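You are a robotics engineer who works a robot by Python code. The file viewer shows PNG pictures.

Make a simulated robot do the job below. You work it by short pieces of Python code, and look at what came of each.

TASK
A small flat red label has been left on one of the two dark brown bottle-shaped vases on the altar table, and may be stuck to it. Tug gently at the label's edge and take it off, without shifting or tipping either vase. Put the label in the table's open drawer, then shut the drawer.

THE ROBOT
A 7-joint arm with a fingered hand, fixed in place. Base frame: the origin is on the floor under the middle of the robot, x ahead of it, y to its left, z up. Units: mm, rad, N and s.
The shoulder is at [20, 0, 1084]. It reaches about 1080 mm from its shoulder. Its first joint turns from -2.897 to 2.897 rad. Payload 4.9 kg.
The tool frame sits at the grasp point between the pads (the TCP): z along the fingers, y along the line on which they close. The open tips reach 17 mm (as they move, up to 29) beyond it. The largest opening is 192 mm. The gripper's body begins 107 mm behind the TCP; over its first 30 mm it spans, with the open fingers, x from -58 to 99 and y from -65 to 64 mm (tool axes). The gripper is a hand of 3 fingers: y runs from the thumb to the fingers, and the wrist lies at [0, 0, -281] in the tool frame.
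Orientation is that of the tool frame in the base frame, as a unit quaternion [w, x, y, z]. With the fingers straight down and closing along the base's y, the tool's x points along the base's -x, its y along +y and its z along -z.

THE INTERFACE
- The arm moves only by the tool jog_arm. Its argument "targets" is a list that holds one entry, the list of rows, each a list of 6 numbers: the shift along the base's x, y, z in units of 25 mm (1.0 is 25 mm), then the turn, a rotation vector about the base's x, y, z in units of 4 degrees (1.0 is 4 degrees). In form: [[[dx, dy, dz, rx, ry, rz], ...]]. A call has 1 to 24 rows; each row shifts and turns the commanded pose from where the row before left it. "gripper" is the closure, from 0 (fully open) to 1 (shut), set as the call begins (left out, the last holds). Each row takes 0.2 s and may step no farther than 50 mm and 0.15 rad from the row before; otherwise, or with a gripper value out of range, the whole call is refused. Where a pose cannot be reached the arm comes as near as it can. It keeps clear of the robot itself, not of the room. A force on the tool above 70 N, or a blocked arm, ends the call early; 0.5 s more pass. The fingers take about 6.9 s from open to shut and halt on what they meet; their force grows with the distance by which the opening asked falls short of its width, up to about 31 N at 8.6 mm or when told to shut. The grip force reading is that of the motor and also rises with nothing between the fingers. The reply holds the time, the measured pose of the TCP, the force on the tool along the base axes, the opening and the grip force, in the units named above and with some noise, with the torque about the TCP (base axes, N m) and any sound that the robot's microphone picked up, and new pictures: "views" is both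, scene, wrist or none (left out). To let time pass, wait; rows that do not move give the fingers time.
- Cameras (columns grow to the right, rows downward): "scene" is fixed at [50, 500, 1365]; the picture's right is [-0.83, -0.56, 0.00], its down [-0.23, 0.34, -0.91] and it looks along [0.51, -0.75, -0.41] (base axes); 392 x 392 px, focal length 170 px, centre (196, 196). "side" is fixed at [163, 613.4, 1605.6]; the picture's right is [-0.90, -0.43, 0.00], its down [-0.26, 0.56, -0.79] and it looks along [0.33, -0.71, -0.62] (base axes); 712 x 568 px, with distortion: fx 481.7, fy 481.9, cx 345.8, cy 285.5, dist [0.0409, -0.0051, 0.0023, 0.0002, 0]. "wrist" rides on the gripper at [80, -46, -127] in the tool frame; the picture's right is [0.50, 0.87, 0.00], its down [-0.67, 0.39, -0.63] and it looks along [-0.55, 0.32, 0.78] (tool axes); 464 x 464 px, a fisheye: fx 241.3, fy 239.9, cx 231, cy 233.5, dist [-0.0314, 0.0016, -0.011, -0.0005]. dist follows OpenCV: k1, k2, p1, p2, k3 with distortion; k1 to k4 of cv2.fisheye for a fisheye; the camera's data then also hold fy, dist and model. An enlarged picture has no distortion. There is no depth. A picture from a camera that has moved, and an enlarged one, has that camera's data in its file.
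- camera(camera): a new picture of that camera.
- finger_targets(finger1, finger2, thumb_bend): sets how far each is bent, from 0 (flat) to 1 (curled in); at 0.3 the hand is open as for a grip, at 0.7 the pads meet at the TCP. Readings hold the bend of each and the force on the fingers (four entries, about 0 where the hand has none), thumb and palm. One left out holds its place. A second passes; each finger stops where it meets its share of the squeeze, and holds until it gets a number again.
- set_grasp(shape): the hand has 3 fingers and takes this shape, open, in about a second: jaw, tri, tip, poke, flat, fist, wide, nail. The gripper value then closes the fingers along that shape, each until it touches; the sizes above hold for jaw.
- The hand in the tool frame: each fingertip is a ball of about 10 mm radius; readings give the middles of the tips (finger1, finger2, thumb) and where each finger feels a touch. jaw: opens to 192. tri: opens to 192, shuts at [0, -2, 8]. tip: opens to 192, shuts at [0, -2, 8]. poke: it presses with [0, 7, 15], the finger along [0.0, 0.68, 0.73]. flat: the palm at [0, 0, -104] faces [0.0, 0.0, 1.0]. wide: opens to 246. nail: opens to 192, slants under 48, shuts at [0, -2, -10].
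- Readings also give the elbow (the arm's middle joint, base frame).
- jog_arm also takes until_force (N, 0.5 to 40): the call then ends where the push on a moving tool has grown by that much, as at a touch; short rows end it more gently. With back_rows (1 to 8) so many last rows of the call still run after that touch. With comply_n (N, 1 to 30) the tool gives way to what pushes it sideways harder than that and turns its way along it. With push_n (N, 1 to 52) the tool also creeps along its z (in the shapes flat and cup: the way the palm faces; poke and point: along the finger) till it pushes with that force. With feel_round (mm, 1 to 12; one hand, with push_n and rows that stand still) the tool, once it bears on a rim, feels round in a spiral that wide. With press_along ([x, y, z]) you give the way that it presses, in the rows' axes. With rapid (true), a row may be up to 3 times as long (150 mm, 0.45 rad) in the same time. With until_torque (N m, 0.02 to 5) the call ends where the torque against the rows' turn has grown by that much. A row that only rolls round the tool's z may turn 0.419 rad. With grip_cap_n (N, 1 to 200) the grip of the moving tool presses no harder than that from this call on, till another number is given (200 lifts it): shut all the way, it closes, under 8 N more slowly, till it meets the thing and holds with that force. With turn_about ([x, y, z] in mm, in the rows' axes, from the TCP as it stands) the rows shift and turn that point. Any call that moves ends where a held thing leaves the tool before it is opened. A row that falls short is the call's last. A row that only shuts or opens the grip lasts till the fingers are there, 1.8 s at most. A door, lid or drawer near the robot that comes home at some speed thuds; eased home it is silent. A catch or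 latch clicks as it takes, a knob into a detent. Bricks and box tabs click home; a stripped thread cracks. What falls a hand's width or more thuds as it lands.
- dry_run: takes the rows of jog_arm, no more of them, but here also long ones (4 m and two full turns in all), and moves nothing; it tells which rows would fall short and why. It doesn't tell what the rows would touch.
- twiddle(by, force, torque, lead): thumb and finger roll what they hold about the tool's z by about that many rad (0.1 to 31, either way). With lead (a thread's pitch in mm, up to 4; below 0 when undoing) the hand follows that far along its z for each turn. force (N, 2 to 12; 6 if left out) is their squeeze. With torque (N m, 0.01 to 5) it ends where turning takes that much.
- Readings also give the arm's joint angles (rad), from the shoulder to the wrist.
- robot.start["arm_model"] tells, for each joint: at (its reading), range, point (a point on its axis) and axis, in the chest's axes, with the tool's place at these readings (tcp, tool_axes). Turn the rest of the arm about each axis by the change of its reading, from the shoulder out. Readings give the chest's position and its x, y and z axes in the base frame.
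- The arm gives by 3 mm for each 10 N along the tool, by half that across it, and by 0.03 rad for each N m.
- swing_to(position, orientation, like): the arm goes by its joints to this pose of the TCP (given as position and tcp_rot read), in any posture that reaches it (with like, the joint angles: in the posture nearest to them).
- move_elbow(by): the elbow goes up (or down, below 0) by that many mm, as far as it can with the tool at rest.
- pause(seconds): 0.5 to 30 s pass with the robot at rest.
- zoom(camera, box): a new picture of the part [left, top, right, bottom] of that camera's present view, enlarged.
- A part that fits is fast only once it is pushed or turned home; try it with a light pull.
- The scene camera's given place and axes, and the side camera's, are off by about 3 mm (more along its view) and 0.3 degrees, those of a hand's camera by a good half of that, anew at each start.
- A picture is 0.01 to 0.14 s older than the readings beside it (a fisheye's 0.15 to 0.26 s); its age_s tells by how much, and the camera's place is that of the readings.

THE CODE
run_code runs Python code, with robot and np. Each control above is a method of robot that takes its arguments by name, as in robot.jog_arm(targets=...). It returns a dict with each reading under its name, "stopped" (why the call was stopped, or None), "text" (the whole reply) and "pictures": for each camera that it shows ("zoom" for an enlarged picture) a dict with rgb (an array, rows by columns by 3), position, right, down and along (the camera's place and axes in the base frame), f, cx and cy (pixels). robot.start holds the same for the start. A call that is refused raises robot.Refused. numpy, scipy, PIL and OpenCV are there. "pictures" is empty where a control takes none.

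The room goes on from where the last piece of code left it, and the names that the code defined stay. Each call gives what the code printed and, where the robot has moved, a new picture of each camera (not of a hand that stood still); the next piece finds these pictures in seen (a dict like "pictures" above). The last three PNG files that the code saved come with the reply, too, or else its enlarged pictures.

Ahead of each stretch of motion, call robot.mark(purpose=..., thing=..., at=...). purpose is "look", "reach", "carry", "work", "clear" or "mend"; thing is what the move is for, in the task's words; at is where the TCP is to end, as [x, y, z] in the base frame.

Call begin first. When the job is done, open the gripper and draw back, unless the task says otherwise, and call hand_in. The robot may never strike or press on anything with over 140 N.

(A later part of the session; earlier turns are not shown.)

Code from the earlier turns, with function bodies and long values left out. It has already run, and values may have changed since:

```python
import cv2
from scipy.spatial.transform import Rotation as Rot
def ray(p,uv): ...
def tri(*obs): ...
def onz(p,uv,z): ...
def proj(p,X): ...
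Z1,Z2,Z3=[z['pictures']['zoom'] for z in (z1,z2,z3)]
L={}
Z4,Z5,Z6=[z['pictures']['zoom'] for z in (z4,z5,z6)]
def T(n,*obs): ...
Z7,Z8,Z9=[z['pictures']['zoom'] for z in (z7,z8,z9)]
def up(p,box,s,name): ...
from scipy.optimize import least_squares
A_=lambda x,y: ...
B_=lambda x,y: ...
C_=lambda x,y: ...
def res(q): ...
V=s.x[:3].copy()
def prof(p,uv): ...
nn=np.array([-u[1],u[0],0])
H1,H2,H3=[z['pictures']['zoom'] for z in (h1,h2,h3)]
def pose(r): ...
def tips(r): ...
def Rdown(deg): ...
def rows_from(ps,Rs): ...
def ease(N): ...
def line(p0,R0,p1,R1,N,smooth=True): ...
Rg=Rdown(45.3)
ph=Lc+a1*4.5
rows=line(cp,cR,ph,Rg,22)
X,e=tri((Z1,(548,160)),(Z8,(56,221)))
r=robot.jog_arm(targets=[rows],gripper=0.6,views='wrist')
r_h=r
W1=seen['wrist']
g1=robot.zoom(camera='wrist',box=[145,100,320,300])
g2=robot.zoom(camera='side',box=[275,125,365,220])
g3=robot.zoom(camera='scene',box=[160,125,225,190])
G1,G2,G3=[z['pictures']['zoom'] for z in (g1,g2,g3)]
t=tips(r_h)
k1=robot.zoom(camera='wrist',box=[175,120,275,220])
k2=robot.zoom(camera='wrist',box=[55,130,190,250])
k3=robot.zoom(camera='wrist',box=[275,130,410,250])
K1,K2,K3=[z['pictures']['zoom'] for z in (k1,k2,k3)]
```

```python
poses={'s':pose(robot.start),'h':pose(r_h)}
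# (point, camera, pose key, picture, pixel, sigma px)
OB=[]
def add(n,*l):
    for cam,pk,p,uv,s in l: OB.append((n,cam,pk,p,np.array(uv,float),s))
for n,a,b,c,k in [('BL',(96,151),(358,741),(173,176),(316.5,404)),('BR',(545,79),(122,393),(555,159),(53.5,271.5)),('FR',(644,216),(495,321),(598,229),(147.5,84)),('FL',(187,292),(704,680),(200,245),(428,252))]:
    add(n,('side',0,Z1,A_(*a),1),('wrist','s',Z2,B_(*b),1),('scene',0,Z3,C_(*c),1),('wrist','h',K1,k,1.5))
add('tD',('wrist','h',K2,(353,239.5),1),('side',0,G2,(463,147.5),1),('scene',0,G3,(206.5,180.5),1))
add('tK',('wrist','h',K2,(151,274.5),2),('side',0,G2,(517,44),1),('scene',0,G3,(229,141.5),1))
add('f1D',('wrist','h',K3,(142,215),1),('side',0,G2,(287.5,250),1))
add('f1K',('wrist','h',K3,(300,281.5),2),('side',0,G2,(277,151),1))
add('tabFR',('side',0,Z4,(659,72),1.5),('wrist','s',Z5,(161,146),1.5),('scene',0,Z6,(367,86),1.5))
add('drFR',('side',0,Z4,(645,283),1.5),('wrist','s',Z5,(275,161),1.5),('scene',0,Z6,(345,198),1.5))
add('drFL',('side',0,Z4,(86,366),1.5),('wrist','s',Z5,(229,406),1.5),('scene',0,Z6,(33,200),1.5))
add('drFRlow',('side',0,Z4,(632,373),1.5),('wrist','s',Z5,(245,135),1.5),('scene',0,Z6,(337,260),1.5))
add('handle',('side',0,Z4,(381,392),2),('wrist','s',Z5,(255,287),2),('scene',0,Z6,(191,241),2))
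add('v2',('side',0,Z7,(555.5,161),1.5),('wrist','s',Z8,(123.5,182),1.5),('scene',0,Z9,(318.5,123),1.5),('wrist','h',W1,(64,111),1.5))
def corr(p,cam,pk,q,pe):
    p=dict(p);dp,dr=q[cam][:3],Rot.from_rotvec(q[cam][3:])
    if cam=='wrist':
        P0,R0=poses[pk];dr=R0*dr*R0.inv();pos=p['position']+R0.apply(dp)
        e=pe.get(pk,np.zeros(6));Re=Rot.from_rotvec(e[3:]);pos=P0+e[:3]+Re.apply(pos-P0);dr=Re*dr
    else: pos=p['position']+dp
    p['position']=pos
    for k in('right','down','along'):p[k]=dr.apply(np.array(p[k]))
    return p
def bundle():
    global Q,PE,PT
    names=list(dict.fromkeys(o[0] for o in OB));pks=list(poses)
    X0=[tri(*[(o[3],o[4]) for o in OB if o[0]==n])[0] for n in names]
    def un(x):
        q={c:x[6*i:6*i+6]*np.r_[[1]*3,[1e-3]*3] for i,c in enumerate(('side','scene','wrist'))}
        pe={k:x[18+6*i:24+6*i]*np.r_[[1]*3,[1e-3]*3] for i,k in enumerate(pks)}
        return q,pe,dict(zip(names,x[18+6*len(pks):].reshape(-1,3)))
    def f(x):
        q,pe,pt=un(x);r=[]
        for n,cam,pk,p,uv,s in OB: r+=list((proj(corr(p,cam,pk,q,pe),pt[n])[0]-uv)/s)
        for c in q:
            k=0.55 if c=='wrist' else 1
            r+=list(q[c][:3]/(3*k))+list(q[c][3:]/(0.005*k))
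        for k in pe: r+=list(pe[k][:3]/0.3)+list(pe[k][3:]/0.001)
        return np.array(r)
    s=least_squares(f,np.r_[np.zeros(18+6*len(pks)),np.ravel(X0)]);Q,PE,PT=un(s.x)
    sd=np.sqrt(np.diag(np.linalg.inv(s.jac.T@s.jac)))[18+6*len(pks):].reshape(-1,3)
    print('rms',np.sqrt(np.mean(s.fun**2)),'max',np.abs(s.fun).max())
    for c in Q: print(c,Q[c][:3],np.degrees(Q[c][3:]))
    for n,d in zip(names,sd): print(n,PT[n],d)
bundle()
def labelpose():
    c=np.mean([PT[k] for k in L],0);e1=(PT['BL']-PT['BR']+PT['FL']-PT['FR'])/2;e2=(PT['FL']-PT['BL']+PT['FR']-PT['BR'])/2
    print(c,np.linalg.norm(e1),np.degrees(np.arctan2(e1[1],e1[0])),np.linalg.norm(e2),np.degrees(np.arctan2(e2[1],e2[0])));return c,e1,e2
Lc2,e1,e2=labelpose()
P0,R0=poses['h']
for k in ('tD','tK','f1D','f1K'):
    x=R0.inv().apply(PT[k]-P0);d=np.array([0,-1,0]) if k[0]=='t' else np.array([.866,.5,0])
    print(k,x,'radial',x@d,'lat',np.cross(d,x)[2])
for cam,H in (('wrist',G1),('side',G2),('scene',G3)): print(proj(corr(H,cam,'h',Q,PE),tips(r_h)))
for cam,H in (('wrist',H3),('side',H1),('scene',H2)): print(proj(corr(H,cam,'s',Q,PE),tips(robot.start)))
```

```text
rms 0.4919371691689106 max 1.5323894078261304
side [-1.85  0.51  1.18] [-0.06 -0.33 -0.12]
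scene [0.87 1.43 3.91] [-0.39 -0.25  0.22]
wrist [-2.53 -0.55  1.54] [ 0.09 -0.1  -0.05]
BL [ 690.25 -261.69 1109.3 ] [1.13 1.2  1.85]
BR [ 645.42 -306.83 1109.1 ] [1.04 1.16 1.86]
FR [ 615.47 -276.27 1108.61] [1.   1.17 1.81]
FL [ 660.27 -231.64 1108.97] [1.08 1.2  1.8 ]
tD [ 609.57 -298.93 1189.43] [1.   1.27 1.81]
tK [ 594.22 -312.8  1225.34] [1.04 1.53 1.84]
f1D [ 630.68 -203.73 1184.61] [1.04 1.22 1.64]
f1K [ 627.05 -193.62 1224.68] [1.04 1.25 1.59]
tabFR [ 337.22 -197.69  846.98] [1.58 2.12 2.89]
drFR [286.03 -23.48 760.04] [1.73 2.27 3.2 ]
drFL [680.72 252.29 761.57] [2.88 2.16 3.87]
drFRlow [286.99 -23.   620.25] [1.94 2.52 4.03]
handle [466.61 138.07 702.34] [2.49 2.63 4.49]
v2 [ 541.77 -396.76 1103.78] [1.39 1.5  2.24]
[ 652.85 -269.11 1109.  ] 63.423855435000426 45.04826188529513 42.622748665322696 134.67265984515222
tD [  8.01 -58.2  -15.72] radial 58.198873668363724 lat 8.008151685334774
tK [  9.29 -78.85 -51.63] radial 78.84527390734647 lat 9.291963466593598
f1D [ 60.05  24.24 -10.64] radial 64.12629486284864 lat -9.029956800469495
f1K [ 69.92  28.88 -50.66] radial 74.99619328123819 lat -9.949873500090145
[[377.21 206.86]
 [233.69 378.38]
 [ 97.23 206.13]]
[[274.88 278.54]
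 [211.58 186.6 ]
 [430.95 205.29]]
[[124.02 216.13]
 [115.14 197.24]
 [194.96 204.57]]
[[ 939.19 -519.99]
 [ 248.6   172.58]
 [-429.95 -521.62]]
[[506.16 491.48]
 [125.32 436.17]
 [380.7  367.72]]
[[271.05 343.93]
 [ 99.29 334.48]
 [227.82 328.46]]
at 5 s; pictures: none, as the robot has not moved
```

```python
FIX=[]
def nomtips(rr,z=7.8): return np.array([[.866*rr,.5*rr,z],[-.866*rr,.5*rr,z],[0,-rr,z]])
def fix(pk,rr,cam,p,uvs,s):
    P0,R0=poses[pk]
    for X,uv in zip(P0+R0.apply(nomtips(rr)),uvs):
        if uv is not None: FIX.append((X,cam,pk,p,np.array(uv,float),np.array(s,float)))
fix('h',48.4,'wrist',G1,[(372,206),None,(93,207)],(4,4))
fix('h',48.4,'wrist',G1,[None,(230,379),None],(1,3))
fix('s',105.3,'wrist',H3,[None,(241,176),None],(1.5,5))
def bundle():
    global Q,PE,PT
    names=list(dict.fromkeys(o[0] for o in OB));pks=list(poses)
    X0=[tri(*[(o[3],o[4]) for o in OB if o[0]==n])[0] for n in names]
    def un(x):
        q={c:x[6*i:6*i+6]*np.r_[[1]*3,[1e-3]*3] for i,c in enumerate(('side','scene','wrist'))}
        pe={k:x[18+6*i:24+6*i]*np.r_[[1]*3,[1e-3]*3] for i,k in enumerate(pks)}
        return q,pe,dict(zip(names,x[18+6*len(pks):].reshape(-1,3)))
    def f(x):
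        q,pe,pt=un(x);r=[]
        for n,cam,pk,p,uv,s in OB: r+=list((proj(corr(p,cam,pk,q,pe),pt[n])[0]-uv)/s)
        for X,cam,pk,p,uv,s in FIX: r+=list((proj(corr(p,cam,pk,q,{}),X)[0]-uv)/s)
        for c in q:
            k=0.55 if c=='wrist' else 1
            r+=list(q[c][:3]/(3*k))+list(q[c][3:]/(0.005*k))
        for k in pe: r+=list(pe[k][:3]/0.3)+list(pe[k][3:]/0.0015)
        return np.array(r)
    s=least_squares(f,np.r_[np.zeros(18+6*len(pks)),np.ravel(X0)]);Q,PE,PT=un(s.x)
    sd=np.sqrt(np.diag(np.linalg.inv(s.jac.T@s.jac)))[18+6*len(pks):].reshape(-1,3)
    print('rms',np.sqrt(np.mean(s.fun**2)),'max',np.abs(s.fun).max())
    for c in Q: print(c,Q[c][:3],np.degrees(Q[c][3:]))
    for n,d in zip(names,sd): print(n,PT[n],d)
bundle();Lc2,e1,e2=labelpose()
a1=np.array([np.cos(np.radians(45)),np.sin(np.radians(45)),0]);a2=np.array([-a1[1],a1[0],0])
# vase axis: planes through the middle of the silhouettes
Ns=[];bs=[]
for cam,pk,p,l,rr in [('side',0,Z1,A_(8,700),A_(833,680)),('scene',0,Z3,C_(78,680),C_(760,680)),('wrist','s',Z2,(153,118),(385,135)),('wrist','h',G1,(108,105),(320,120))]:
    c=corr(p,cam,pk,Q,PE);o,d1=ray(c,l);_,d2=ray(c,rr)
    d1=d1[:2]/np.linalg.norm(d1[:2]);d2=d2[:2]/np.linalg.norm(d2[:2]);d=d1+d2;d/=np.linalg.norm(d);N=np.array([-d[1],d[0]]);Ns.append(N);bs.append(N@o[:2])
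Vx=np.linalg.lstsq(np.array(Ns),np.array(bs),rcond=None)[0];print(Vx,np.array(Ns)@Vx-bs,(Vx-Lc2[:2])@a1[:2],(Vx-Lc2[:2])@a2[:2])
```

```text
rms 0.49479500875796834 max 1.4875559226773778
side [-1.96  0.92  1.16] [-0.02 -0.31 -0.1 ]
scene [0.72 1.9  3.83] [-0.35 -0.23  0.24]
wrist [-1.52  0.29  2.15] [ 0.08 -0.13 -0.06]
BL [ 690.19 -260.46 1108.6 ] [0.96 0.5  1.29]
BR [ 645.41 -305.67 1108.31] [0.86 0.53 1.28]
FR [ 615.4  -275.07 1107.86] [0.81 0.49 1.24]
FL [ 660.16 -230.39 1108.3 ] [0.9  0.47 1.24]
tD [ 609.54 -297.75 1188.7 ] [0.83 0.66 1.27]
tK [ 594.23 -311.72 1224.57] [0.89 1.13 1.32]
f1D [ 630.54 -202.46 1184.  ] [0.84 0.46 1.09]
f1K [ 626.9  -192.34 1224.09] [0.85 0.52 1.03]
tabFR [ 336.99 -196.52  846.42] [1.42 1.91 2.54]
drFR [285.78 -22.31 759.65] [1.54 2.1  2.9 ]
drFL [680.25 253.65 761.41] [2.76 1.86 3.66]
drFRlow [286.75 -21.77 619.81] [1.75 2.38 3.75]
handle [466.28 139.36 702.06] [2.36 2.44 4.28]
v2 [ 541.72 -395.8  1102.86] [1.28 1.22 1.79]
[ 652.79 -267.9  1108.27] 63.443037050661815 45.11825611719627 42.67761423448042 134.7006567404263
[ 649.37 -270.18] [-0.01  0.21  0.19 -0.33] -4.033437643696283 0.7994567299387503
at 5 s; pictures: none, as the robot has not moved
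```

```python
pg=Lc2-a1*5.5;pg[2]=1113.6
p0,R0=pose(r_h)
rows=line(p0,Rg,pg,Rg,10)
robot.mark(purpose='reach',thing="red label's edge",at=[float(v) for v in pg])
r=robot.jog_arm(targets=[rows],gripper=0.66,grip_cap_n=7,until_force=4,views='wrist');print(r['text']);r_g=r
print(pg,tips(r))
m1=robot.zoom(camera='wrist',box=[150,130,320,300]);m2=robot.zoom(camera='side',box=[275,150,375,250]);m3=robot.zoom(camera='scene',box=[165,150,230,215])
M1,M2,M3=[z['pictures']['zoom'] for z in (m1,m2,m3)]
```

```text
time: 8.1
position: [649.6, -273.8, 1113.4]
tcp_rot: [-0.001, 0.381, 0.925, 0.002]
ft_force: [-0.2, 1.1, -0.2]
wrist_torque: [-0.01, -0.04, 0.01]
gripper_width: 64.7
gripper_force: 0.0
shape: jaw
bend: [0.57, 0.57, 0.57]
finger forces: [0.0, 0.0, 0.0, 0.1, 0.0, 0.1]
fingertips: [[36.0, 20.5, 8.7], [-36.3, 21.0, 7.7], [-0.1, -41.9, 8.3]]
joint angles: [0.311, 0.698, 0.016, 0.808, 0.002, 1.623, -1.1]
elbow: [272.6, -82.1, 1334.6]
joints allow a turn about the tool's z of: [4.014, -1.92]
chest position: [1.2, 0.0, 1085.0]
chest axes: [[1.0, 0.0002, -0.0001], [-0.0002, 1.0, 0.0], [0.0001, 0.0, 1.0]]
[ 648.9  -271.79 1113.6 ] [[ 638.48 -233.85 1104.88]
 [ 690.16 -284.42 1105.64]
 [ 620.16 -303.58 1104.98]]
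at 8 s; pictures: scene, wrist, side, 025_zoom.png, 026_zoom.png, 027_zoom.png
```

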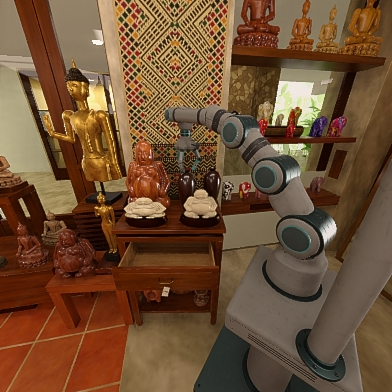

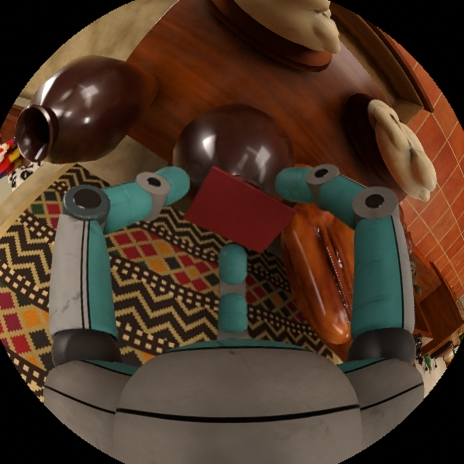

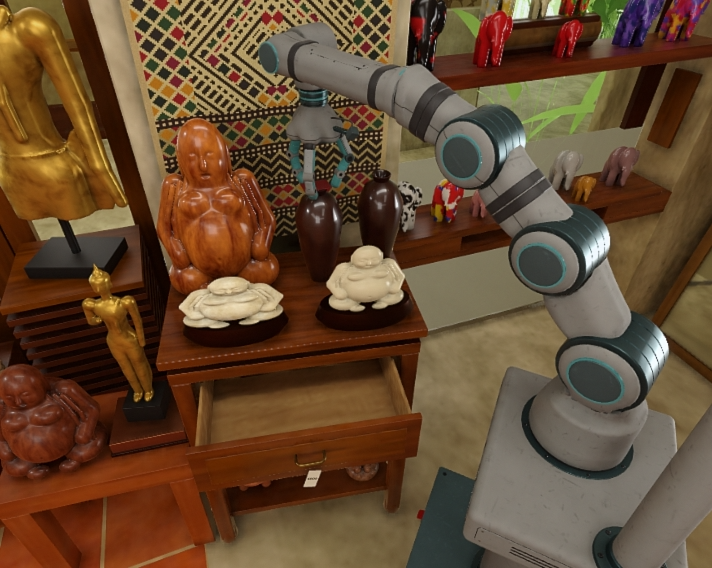

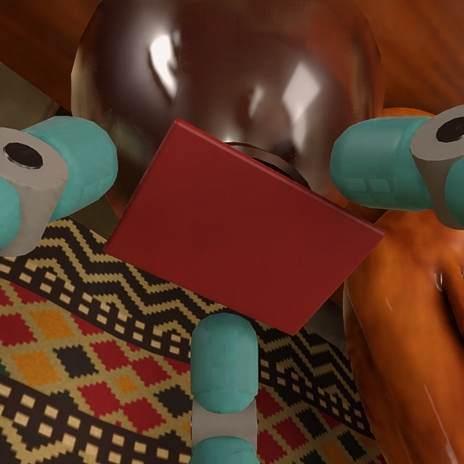

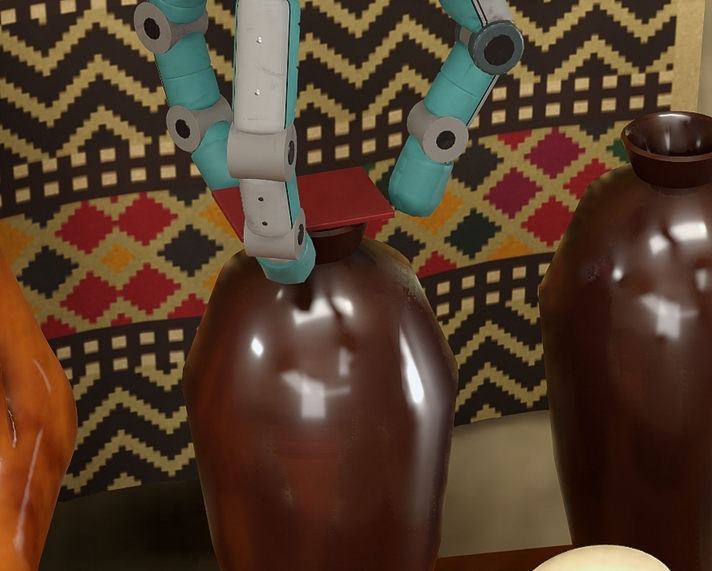

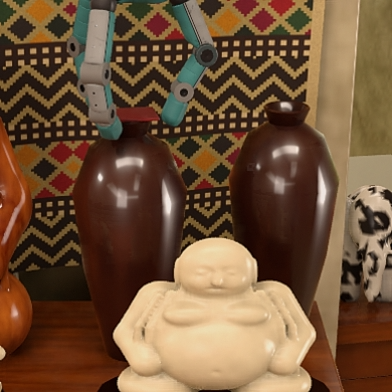

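```python
poses['g']=pose(r_g)
for n,uv in [('BL',(296,336)),('BR',(103,249)),('FR',(176,123)),('FL',(386,238))]: add(n,('wrist','g',M1,uv,1.2))
add('tD2',('wrist','g',M1,(23,153.5),1.5),('side',0,M2,(446,140),1),('scene',0,M3,(184.5,92),1))
add('f1D2',('wrist','g',seen['wrist'],(320.5,173),1),('side',0,M2,(301,238),1))
fix('g',42.3,'wrist',M1,[None,(224,346),None],(1,4))
bundle();Lc3,e1,e2=labelpose()
P0,R0=poses['g'];e=PE['g'];print(e)
P0=P0+e[:3];R0=Rot.from_rotvec(e[3:])*R0
print('label top centre in tool',R0.inv().apply(Lc3-P0))
for k in L: print(k,R0.inv().apply(PT[k]-P0))
```

```text
rms 0.6834303121711631 max 2.848576308774546
side [-0.85  1.79  1.92] [-0.05 -0.16 -0.16]
scene [0.09 2.14 3.9 ] [-0.39 -0.14  0.23]
wrist [-1.56  0.87  1.68] [ 0.26 -0.05 -0.06]
BL [ 689.32 -260.91 1108.14] [0.92 0.4  1.17]
BR [ 644.33 -306.28 1107.88] [0.82 0.45 1.18]
FR [ 614.44 -275.77 1107.5 ] [0.77 0.39 1.15]
FL [ 659.37 -230.88 1107.88] [0.86 0.37 1.13]
tD [ 608.98 -298.28 1188.44] [0.8  0.61 1.18]
tK [ 593.83 -312.58 1224.23] [0.87 1.08 1.23]
f1D [ 629.87 -202.69 1183.85] [0.82 0.41 1.02]
f1K [ 626.3  -192.52 1223.98] [0.82 0.48 0.97]
tabFR [ 335.68 -197.64  845.85] [1.39 1.87 2.49]
drFR [284.37 -23.51 758.49] [1.49 2.05 2.86]
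drFL [679.89 252.66 759.08] [2.74 1.8  3.58]
drFRlow [285.05 -23.18 618.15] [1.69 2.33 3.7 ]
handle [465.27 138.2  700.05] [2.33 2.39 4.23]
v2 [ 540.72 -396.34 1103.01] [1.26 1.2  1.74]
tD2 [ 604.81 -304.79 1127.67] [0.85 0.71 1.3 ]
f1D2 [ 624.74 -217.05 1121.16] [0.88 0.62 1.13]
[ 651.86 -268.46 1107.85] 63.709495155553746 45.109121479651336 42.56176885107527 134.6636813470176
[ 0.85  0.53  0.26 -0.    0.    0.  ]
label top centre in tool [2.37 4.4  5.83]
BL [-18.91  36.13   5.56]
BR [-18.91 -27.77   5.65]
FR [ 23.8  -27.15   6.16]
FL [23.5  36.37  5.96]
at 8 s; pictures: none, as the robot has not moved
```

```python
d=Rg.apply([2.3,-1.1,0])
r=robot.jog_arm(targets=[[list(d/25)+[0,0,0]]]);print(r['position'],r['tcp_rot'],'wanted',pose(r_g)[0]+d)
err=pose(r_g)[0]+d-pose(r)[0];print(err)
if np.linalg.norm(err)<1.6:
    r=robot.jog_arm(targets=[[[0]*6]*5],gripper=0.745,grip_cap_n=7,views='wrist');print(r['text']);r_c=r
m1=robot.zoom(camera='wrist',box=[150,130,320,300]);m2=robot.zoom(camera='side',box=[275,150,375,250]);m3=robot.zoom(camera='scene',box=[165,150,230,215])
N1,N2,N3=[z['pictures']['zoom'] for z in (m1,m2,m3)]
```

```text
[646.4, -272.6, 1111.2] [-0.001, 0.381, 0.925, 0.002] wanted [ 647.19 -272.96 1113.4 ]
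[ 0.79 -0.36  2.2 ]
at 9 s; pictures: scene, wrist, side, 030_zoom.png, 031_zoom.png, 032_zoom.png
```

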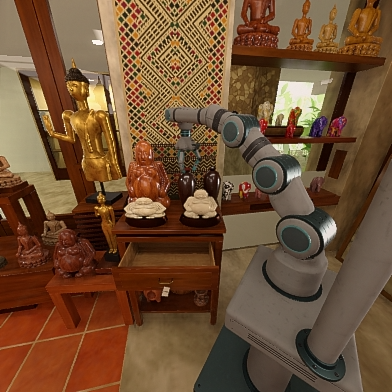

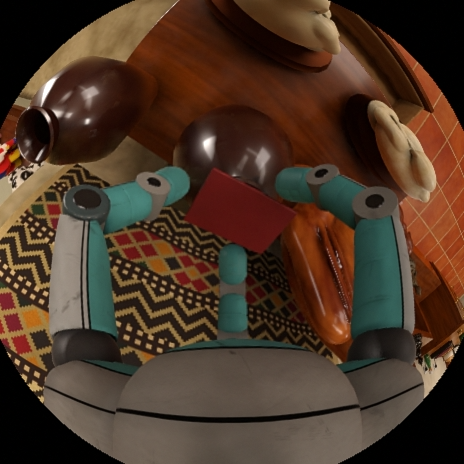

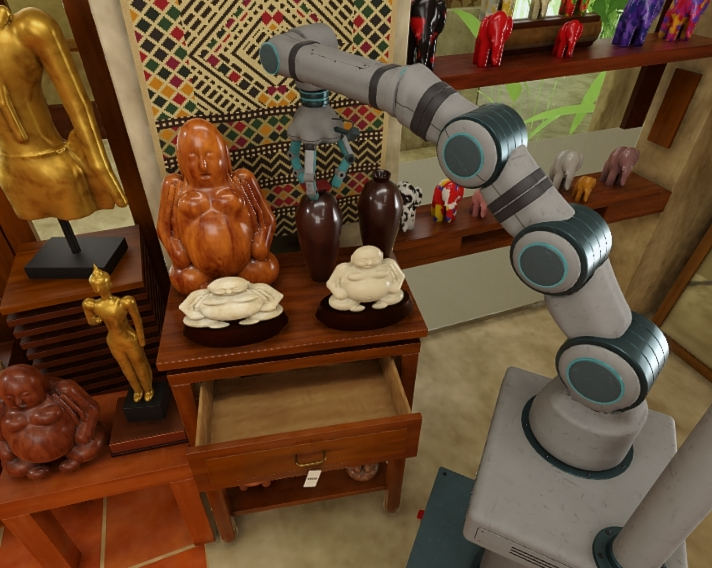

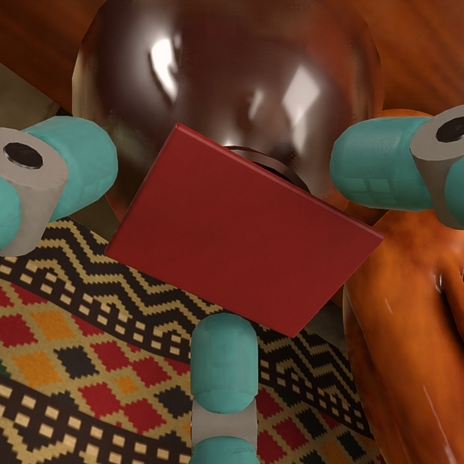

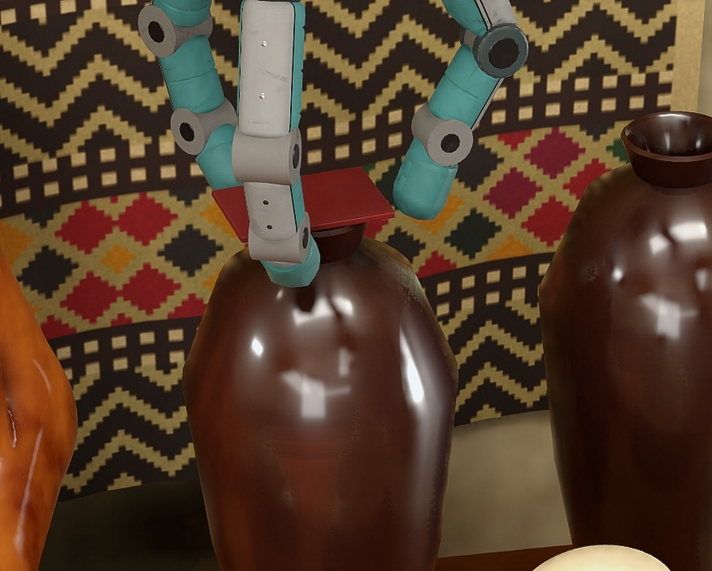

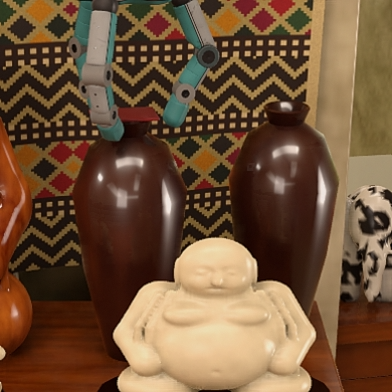

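```python
cw=corr(M1,'wrist','g',Q,PE);cs=corr(M2,'side',0,Q,PE);cc=corr(M3,'scene',0,Q,PE)
def shift(a,b,box):
    A=cv2.cvtColor(a['rgb'],cv2.COLOR_RGB2GRAY).astype(np.float32);B=cv2.cvtColor(b['rgb'],cv2.COLOR_RGB2GRAY).astype(np.float32)
    x0,y0,x1,y1=box;W=np.array([[1,0,x0+2],[0,1,y0+2]],np.float32)
    _,W=cv2.findTransformECC(A[y0:y1,x0:x1],B,W,cv2.MOTION_TRANSLATION);return W[:,2]-[x0,y0]
ss=shift(M2,N2,(432,126,460,154));sc=shift(M3,N3,(178,85,192,99));print(ss,sc)
dw={'BL':(0,2),'BR':(4,7),'FR':(1,4),'FL':(-2,1)}
def f(t):
    r=[]
    for k in dw: r+=list(proj(cw,PT[k]-t)[0]-proj(cw,PT[k])[0]-dw[k])
    r+=list((proj(cs,PT['tD2']+t)[0]-proj(cs,PT['tD2'])[0]-ss)*3)+list((proj(cc,PT['tD2']+t)[0]-proj(cc,PT['tD2'])[0]-sc)*3)
    return r
s=least_squares(f,np.zeros(3));print(s.x,s.fun,d)
print('label in tool',R0.inv().apply(Lc3-P0-s.x))
```

```text
[4.47 3.17] [1.65 1.17]
[-1.51 -0.01 -0.65] [ 1.09  2.87 -2.29 -1.31  0.78  3.02  3.01  4.84 -3.08 -2.91 -1.08 -0.89] [-2.41  0.84  0.  ]
label in tool [1.3  5.47 5.18]
at 9 s; pictures: none, as the robot has not moved
```

```python
r=robot.jog_arm(targets=[[[0]*6]*5],gripper=0.745,grip_cap_n=7,views='wrist');print(r['text']);r_c=r
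def three():
    m1=robot.zoom(camera='wrist',box=[150,130,320,300]);m2=robot.zoom(camera='side',box=[275,150,375,250]);m3=robot.zoom(camera='scene',box=[165,150,230,215])
    return [z['pictures']['zoom'] for z in (m1,m2,m3)]
O1,O2,O3=three()
```

```text
time: 11.1
position: [647.3, -272.8, 1112.9]
tcp_rot: [-0.001, 0.381, 0.925, 0.002]
ft_force: [-0.4, 0.2, -0.2]
mean force: [0.23, 0.19, 0.07]
wrist_torque: [0.03, -0.01, 0.03]
gripper_width: 49.8
gripper_force: 0.1
shape: jaw
bend: [0.6, 0.6, 0.6]
finger forces: [0.1, 0.1, 0.0, 0.0, 0.0, 0.0]
fingertips: [[30.4, 16.7, 8.1], [-30.8, 17.2, 7.9], [-0.5, -34.1, 7.5]]
joint angles: [0.312, 0.686, 0.019, 0.82, 0.002, 1.618, -1.101]
elbow: [268.9, -82.0, 1334.8]
joints allow a turn about the tool's z of: [4.014, -1.92]
chest position: [1.2, 0.0, 1085.0]
chest axes: [[1.0, 0.0002, -0.0001], [-0.0002, 1.0, 0.0], [0.0001, 0.0, 1.0]]
stopped in row 5: the held thing left the tool; the commanded pose is now the measured one
at 11 s; pictures: scene, wrist, side, 035_zoom.png, 036_zoom.png, 037_zoom.png
```

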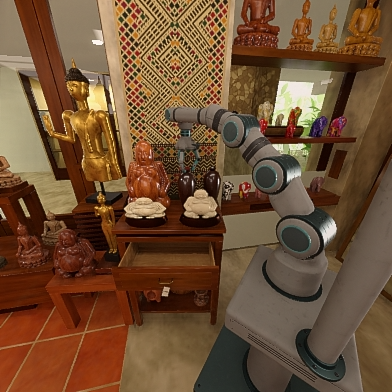

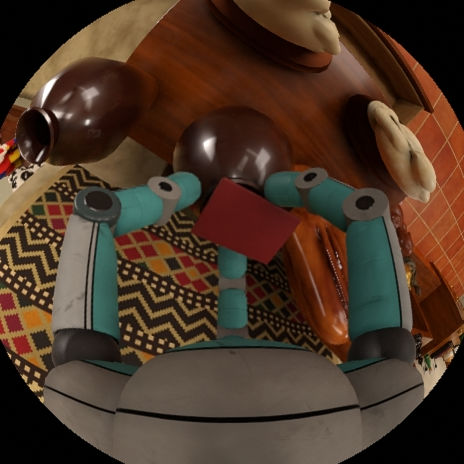

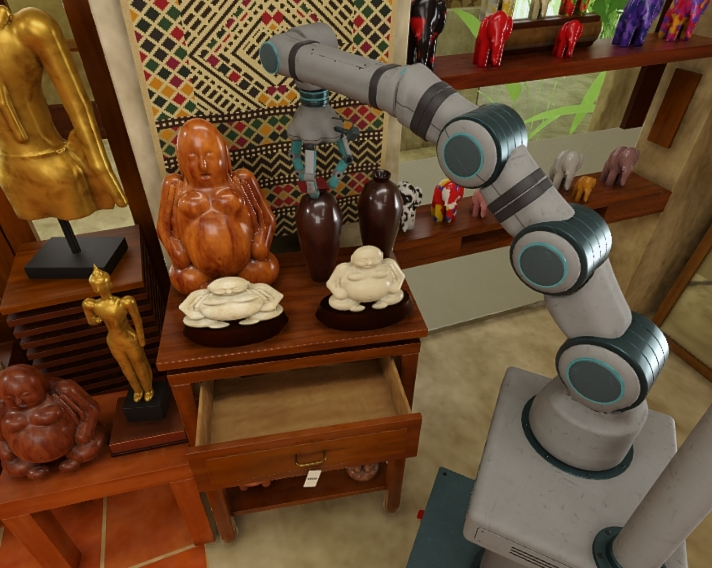

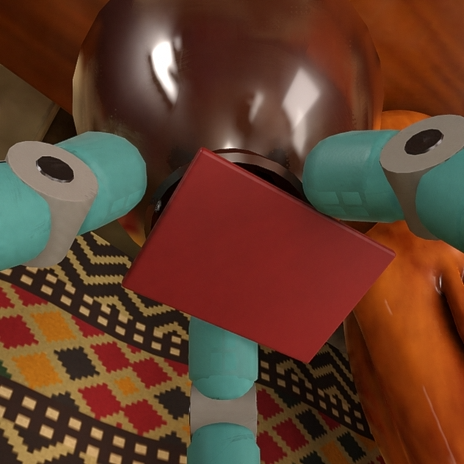

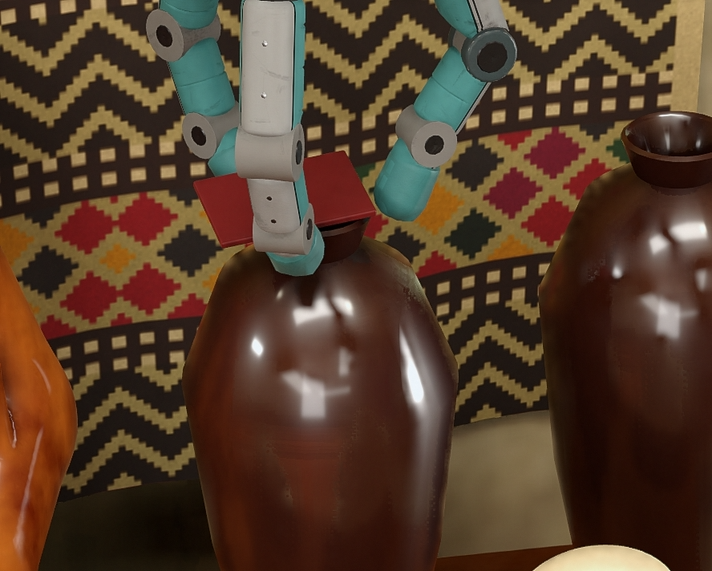

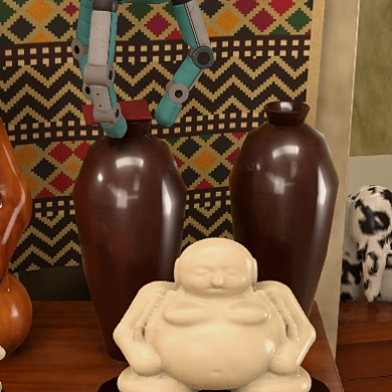

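```python
Pn=P0+s.x;Rn=R0
def wrist_at(p):
    c=dict(cw);c['position']=cw['position']+s.x
    for k in('f','cx','cy'):c[k]=p[k]
    return c
O1b,O2b,O3b=three()
print([np.abs(cv2.GaussianBlur(a['rgb'].astype(float),(0,0),2)-cv2.GaussianBlur(b['rgb'].astype(float),(0,0),2)).max() for a,b in((O1,O1b),(O2,O2b))])
cur={}
for k,a,b in [('BL',(308,364),(193,180)),('BR',(121,287),(346,151)),('FR',(201,153),(375,211)),('FL',(396,258),(221,243))]:
    X,e=tri((wrist_at(O1),a),(cs,b));cur[k]=X;print(k,X,e,Rn.inv().apply(X-Pn))
print('vase axis in tool',Rn.inv().apply(np.r_[Vx+(Lc3-Lc2)[:2],1103]-Pn))
up(O1b,(90,110,420,410),3,'a.png');up(O2b,(170,100,470,300),3,'b.png');up(O3b,(65,70,205,160),7,'c.png')
```

```text
[np.float64(1.5334355494744756), np.float64(1.2911672537224206)]
BL [ 696.32 -258.98 1111.91] [0.02 0.02] [-23.59  43.51   1.14]
BR [ 650.07 -303.08 1114.86] [0.26 0.26] [-21.78 -20.36  -1.97]
FR [ 621.22 -272.26 1107.94] [0.13 0.13] [ 20.38 -18.81   5.08]
FL [ 667.13 -228.4  1104.77] [0.26 0.26] [18.65 44.65  8.42]
vase axis in tool [ 2.1   1.42 10.02]
at 11 s; pictures: a.png, b.png, c.png
```

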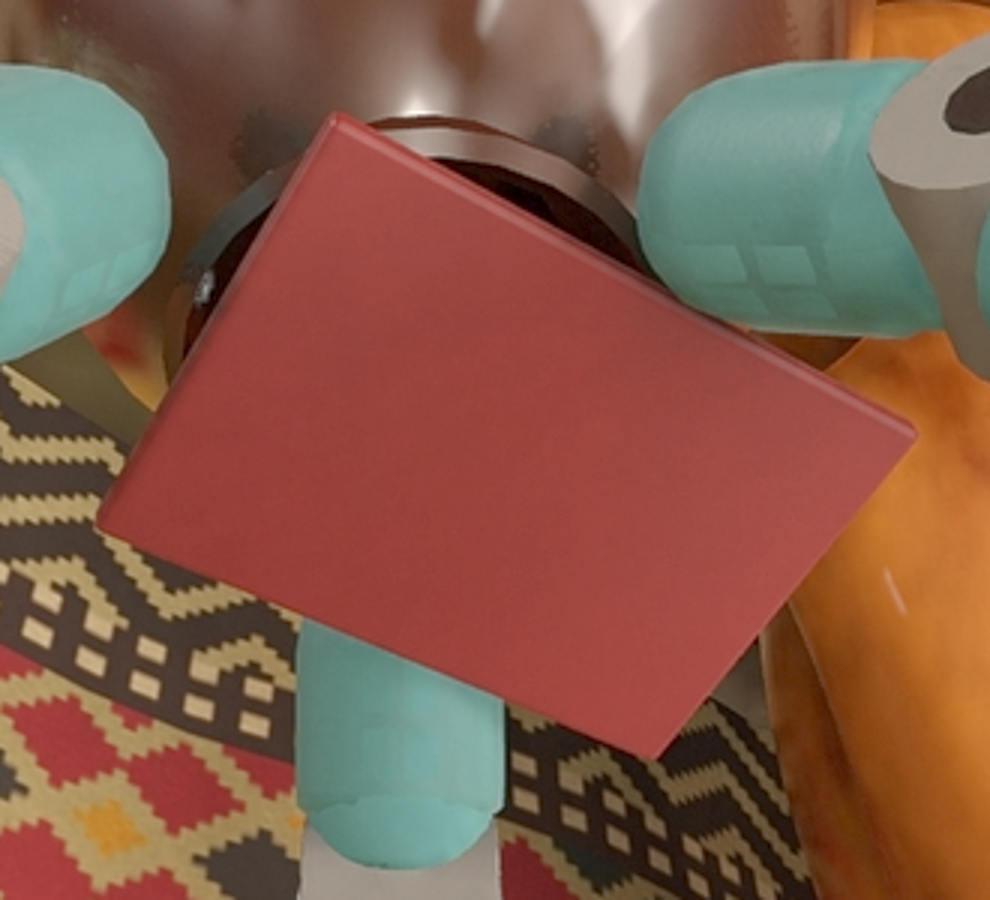

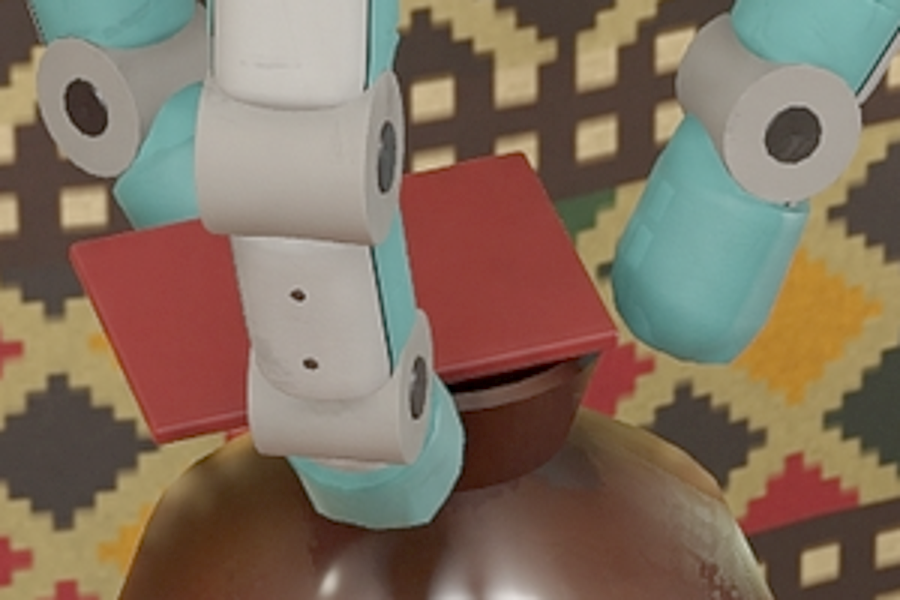

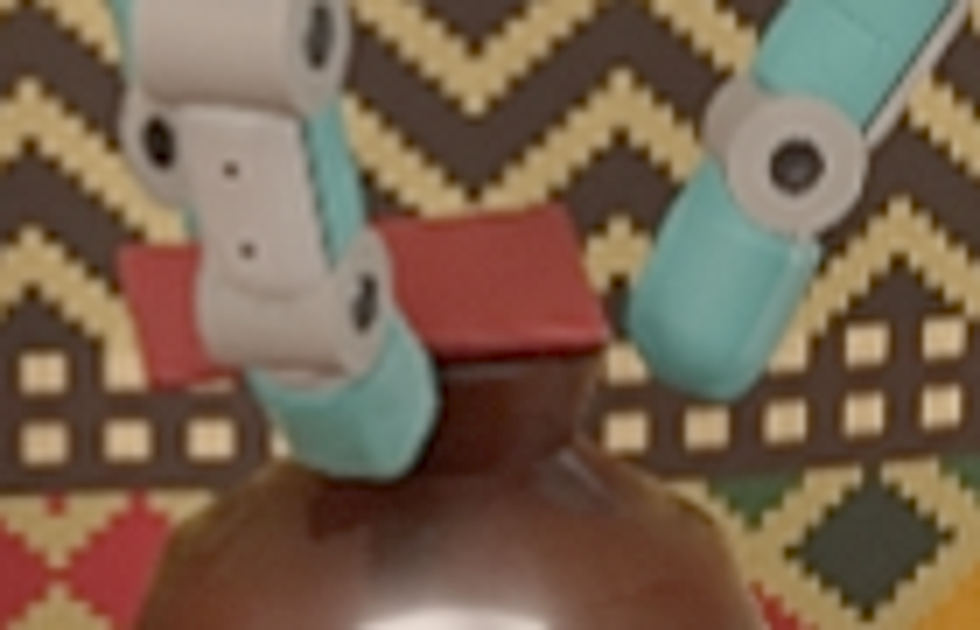

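```python
d=Rg.apply([2.4,0,0])
robot.mark(purpose='mend',thing='red label',at=[float(v) for v in pose(r_c)[0]+d])
r=robot.jog_arm(targets=[[list(d/50)+[0,0,0]]*2],gripper=0.655,views='wrist');print(r['text']);r_o=r
U1,U2,U3=three()
```

```text
time: 11.7
position: [645.7, -270.2, 1113.7]
tcp_rot: [-0.002, 0.381, 0.925, 0.001]
ft_force: [-0.1, -0.6, -0.1]
wrist_torque: [-0.02, -0.01, 0.0]
gripper_width: 65.6
gripper_force: 0.0
shape: jaw
bend: [0.56, 0.56, 0.56]
finger forces: [0.0, 0.1, 0.0, 0.0, 0.0, 0.0]
fingertips: [[37.3, 20.6, 8.0], [-37.1, 21.2, 8.3], [0.0, -43.1, 7.8]]
joint angles: [0.311, 0.677, 0.023, 0.829, 0.002, 1.616, -1.098]
elbow: [266.1, -78.9, 1338.5]
joints allow a turn about the tool's z of: [4.014, -1.92]
chest position: [1.2, 0.0, 1085.0]
chest axes: [[1.0, 0.0002, -0.0001], [-0.0002, 1.0, 0.0], [0.0001, 0.0, 1.0]]
at 12 s; pictures: scene, wrist, side, 043_zoom.png, 044_zoom.png, 045_zoom.png
```

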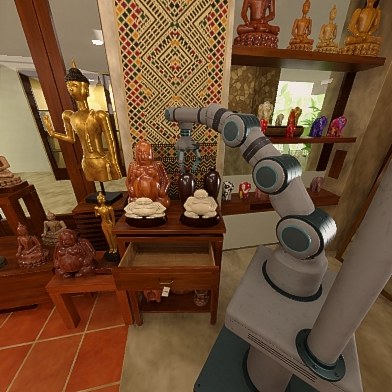

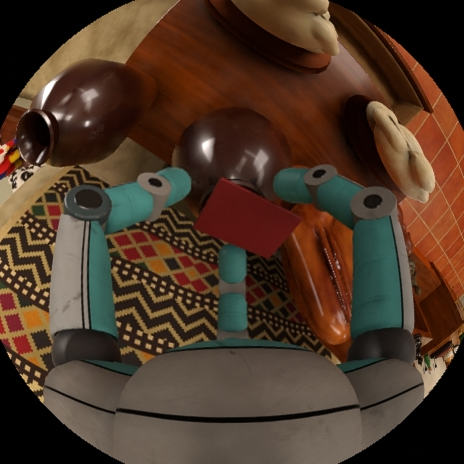

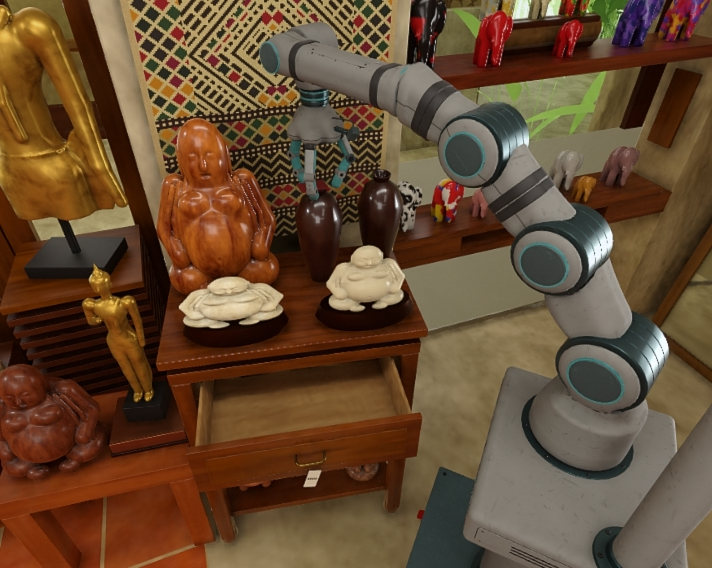

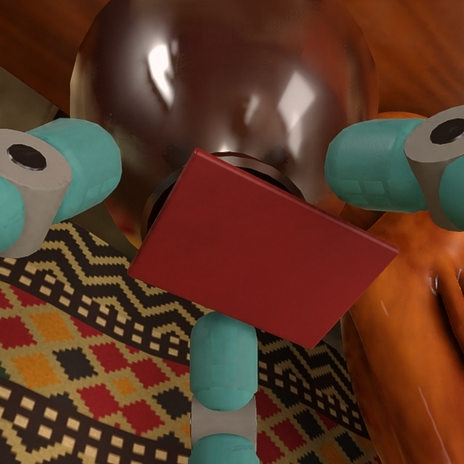

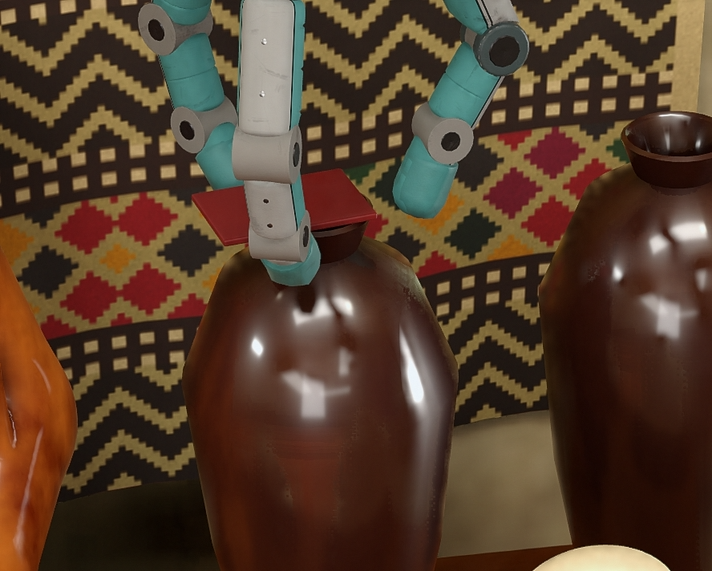

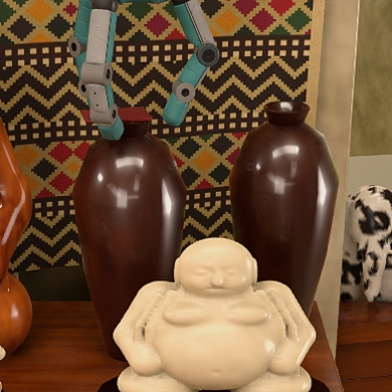

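```python
# hand shift from the vase as seen by the wrist camera and the hand as seen by the side camera
def shift0(a,b,box):
    A=cv2.cvtColor(a['rgb'],cv2.COLOR_RGB2GRAY).astype(np.float32);B=cv2.cvtColor(b['rgb'],cv2.COLOR_RGB2GRAY).astype(np.float32)
    x0,y0,x1,y1=box;W=np.array([[1,0,x0],[0,1,y0]],np.float32)
    _,W=cv2.findTransformECC(A[y0:y1,x0:x1],B,W,cv2.MOTION_TRANSLATION);return W[:,2]-[x0,y0]
sw=shift0(N1,U1,(140,25,330,115));ss=(shift0(N2,U2,(436,129,464,157))+shift0(N2,U2,(174,118,200,146)))/2;sc=(shift0(N3,U3,(179,86,193,100))+shift0(N3,U3,(84,62,110,86)))/2
print(sw,ss,sc)
Xv=np.r_[Vx,1085]+Rg.apply([25,-15,0])
def f(t):
    return list(proj(cw,Xv-t)[0]-proj(cw,Xv)[0]-sw)+list((proj(cs,PT['tD2']+t)[0]-proj(cs,PT['tD2'])[0]-ss)*2)+list((proj(cc,PT['tD2']+t)[0]-proj(cc,PT['tD2'])[0]-sc)*3)
t2=least_squares(f,np.zeros(3)).x;print('shift',t2)
Pu=Pn+t2;print('TCP',Pu)
cwu=dict(cw);cwu['position']=cw['position']+Pu-P0
cur={}
for k,a,b in [('BL',(313,349),(192,194)),('BR',(127,273),(342,168)),('FR',(197,153),(375,213)),('FL',(398,255),(223,240))]:
    X,e=tri((cwu,a),(cs,b));cur[k]=X;print(k,X,e,Rn.inv().apply(X-Pu))
print('vase axis in tool',Rn.inv().apply(np.r_[Vx+(Lc3-Lc2)[:2],1103]-Pu))
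print('vase shift px',shift0(Z1,U2,(175,330,260,560)),shift0(Z1,U2,(395,330,470,560)))
```

```text
[-3.63  5.07] [ 0.26 -1.58] [-0.28 -1.39]
shift [-1.16  1.67  1.61]
TCP [ 647.78 -271.61 1114.62]
BL [ 694.82 -255.   1107.87] [0.02 0.02] [-21.73  44.9    6.8 ]
BR [ 651.22 -301.65 1107.61] [0.04 0.04] [-23.61 -18.93   6.88]
FR [ 620.97 -271.9  1107.25] [0.22 0.22] [ 18.81 -19.11   7.38]
FL [ 664.61 -226.24 1107.4 ] [0.02 0.02] [19.97 44.04  7.41]
vase axis in tool [ 0.1   1.05 11.63]
vase shift px [-0.05  0.06] [ 0.03 -0.06]
at 12 s; pictures: none, as the robot has not moved
```

```python
r=robot.finger_targets(finger1=0.603,finger2=0.603);print(r['text']);r_p=r
V1,V2,V3=three()
```

```text
time: 13.0
position: [645.8, -270.3, 1113.6]
tcp_rot: [-0.001, 0.381, 0.925, 0.002]
ft_force: [0.2, -0.5, 0.2]
mean force: [-0.12, 0.29, -0.11]
wrist_torque: [0.04, 0.03, 0.01]
gripper_width: 52.0
gripper_force: 1.4
shape: fingers
bend: [0.59, 0.59, 0.56]
finger forces: [1.6, 1.5, 0.0, 0.1, 0.0, 0.1]
fingertips: [[30.2, 16.7, 8.8], [-30.7, 16.6, 8.4], [0.0, -43.1, 7.8]]
touch: [[21.9, 16.6, 7.0], [-21.8, 16.9, 7.0], -]
joint angles: [0.311, 0.679, 0.021, 0.829, 0.002, 1.616, -1.1]
elbow: [266.1, -78.9, 1338.5]
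chest position: [1.2, 0.0, 1085.0]
chest axes: [[1.0, 0.0002, -0.0001], [-0.0002, 1.0, 0.0], [0.0001, 0.0, 1.0]]
at 13 s; pictures: scene, wrist, side, 048_zoom.png, 049_zoom.png, 050_zoom.png
```

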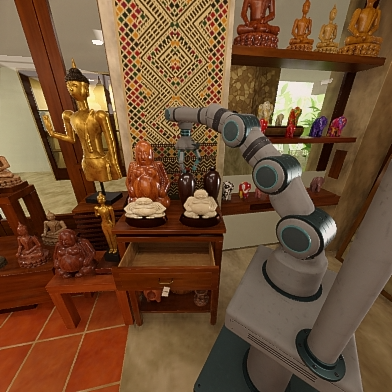

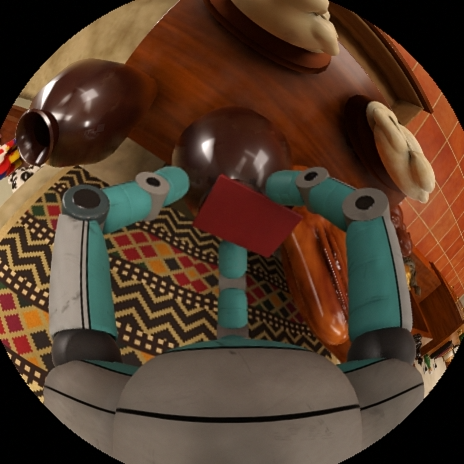

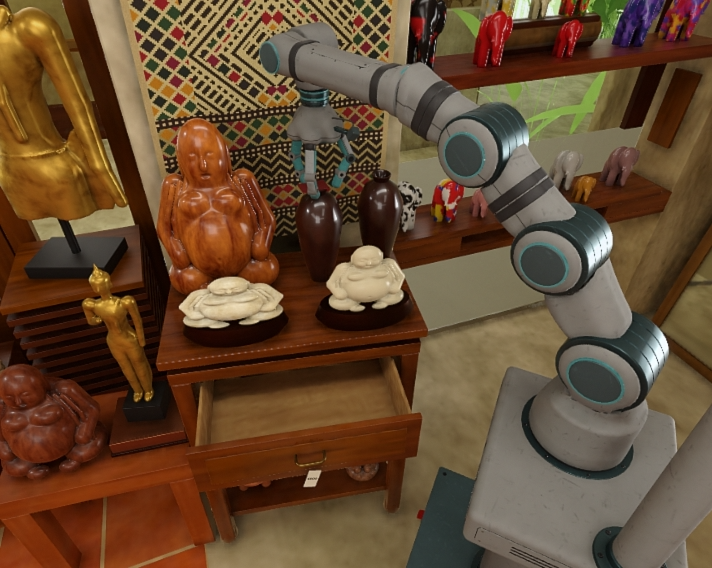

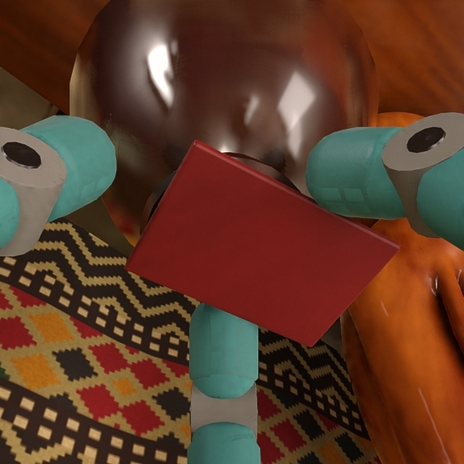

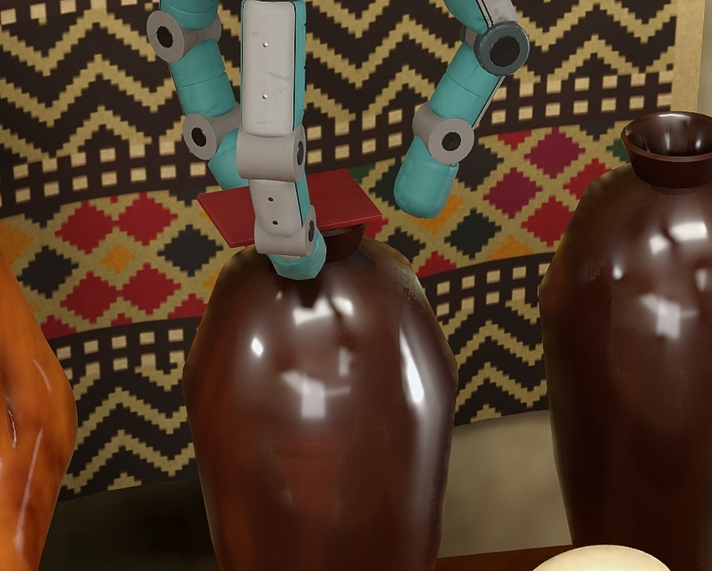

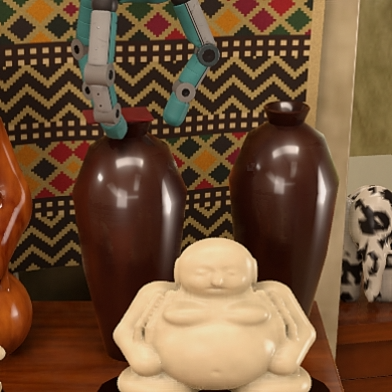

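```python
p0,_=pose(r_p);p1=p0+[0,0,22]
robot.mark(purpose='work',thing='red label',at=[float(v) for v in p1])
r=robot.jog_arm(targets=[line(p0,Rg,p1,Rg,7)],until_force=3,views='wrist');print(r['text']);r_l=r
X1,X2,X3=three()
```

```text
time: 14.7
position: [645.6, -272.5, 1135.2]
tcp_rot: [-0.002, 0.381, 0.925, 0.001]
ft_force: [0.3, 0.0, 0.2]
wrist_torque: [0.0, -0.01, -0.02]
gripper_width: 52.4
gripper_force: 2.6
shape: fingers
bend: [0.6, 0.6, 0.56]
finger forces: [3.1, 2.9, 0.1, 0.0, 0.1, 0.0]
fingertips: [[28.6, 18.6, 8.0], [-29.5, 15.7, 8.3], [0.0, -43.1, 7.8]]
touch: [[22.3, 18.2, 5.1], [-22.0, 15.3, 5.4], -]
joint angles: [0.311, 0.702, -0.007, 0.777, 0.002, 1.672, -1.1]
elbow: [271.9, -80.7, 1334.9]
joints allow a turn about the tool's z of: [4.014, -1.92]
chest position: [1.2, 0.0, 1085.0]
chest axes: [[1.0, 0.0002, -0.0001], [-0.0002, 1.0, 0.0], [0.0001, 0.0, 1.0]]
at 15 s; pictures: scene, wrist, side, 053_zoom.png, 054_zoom.png, 055_zoom.png
```

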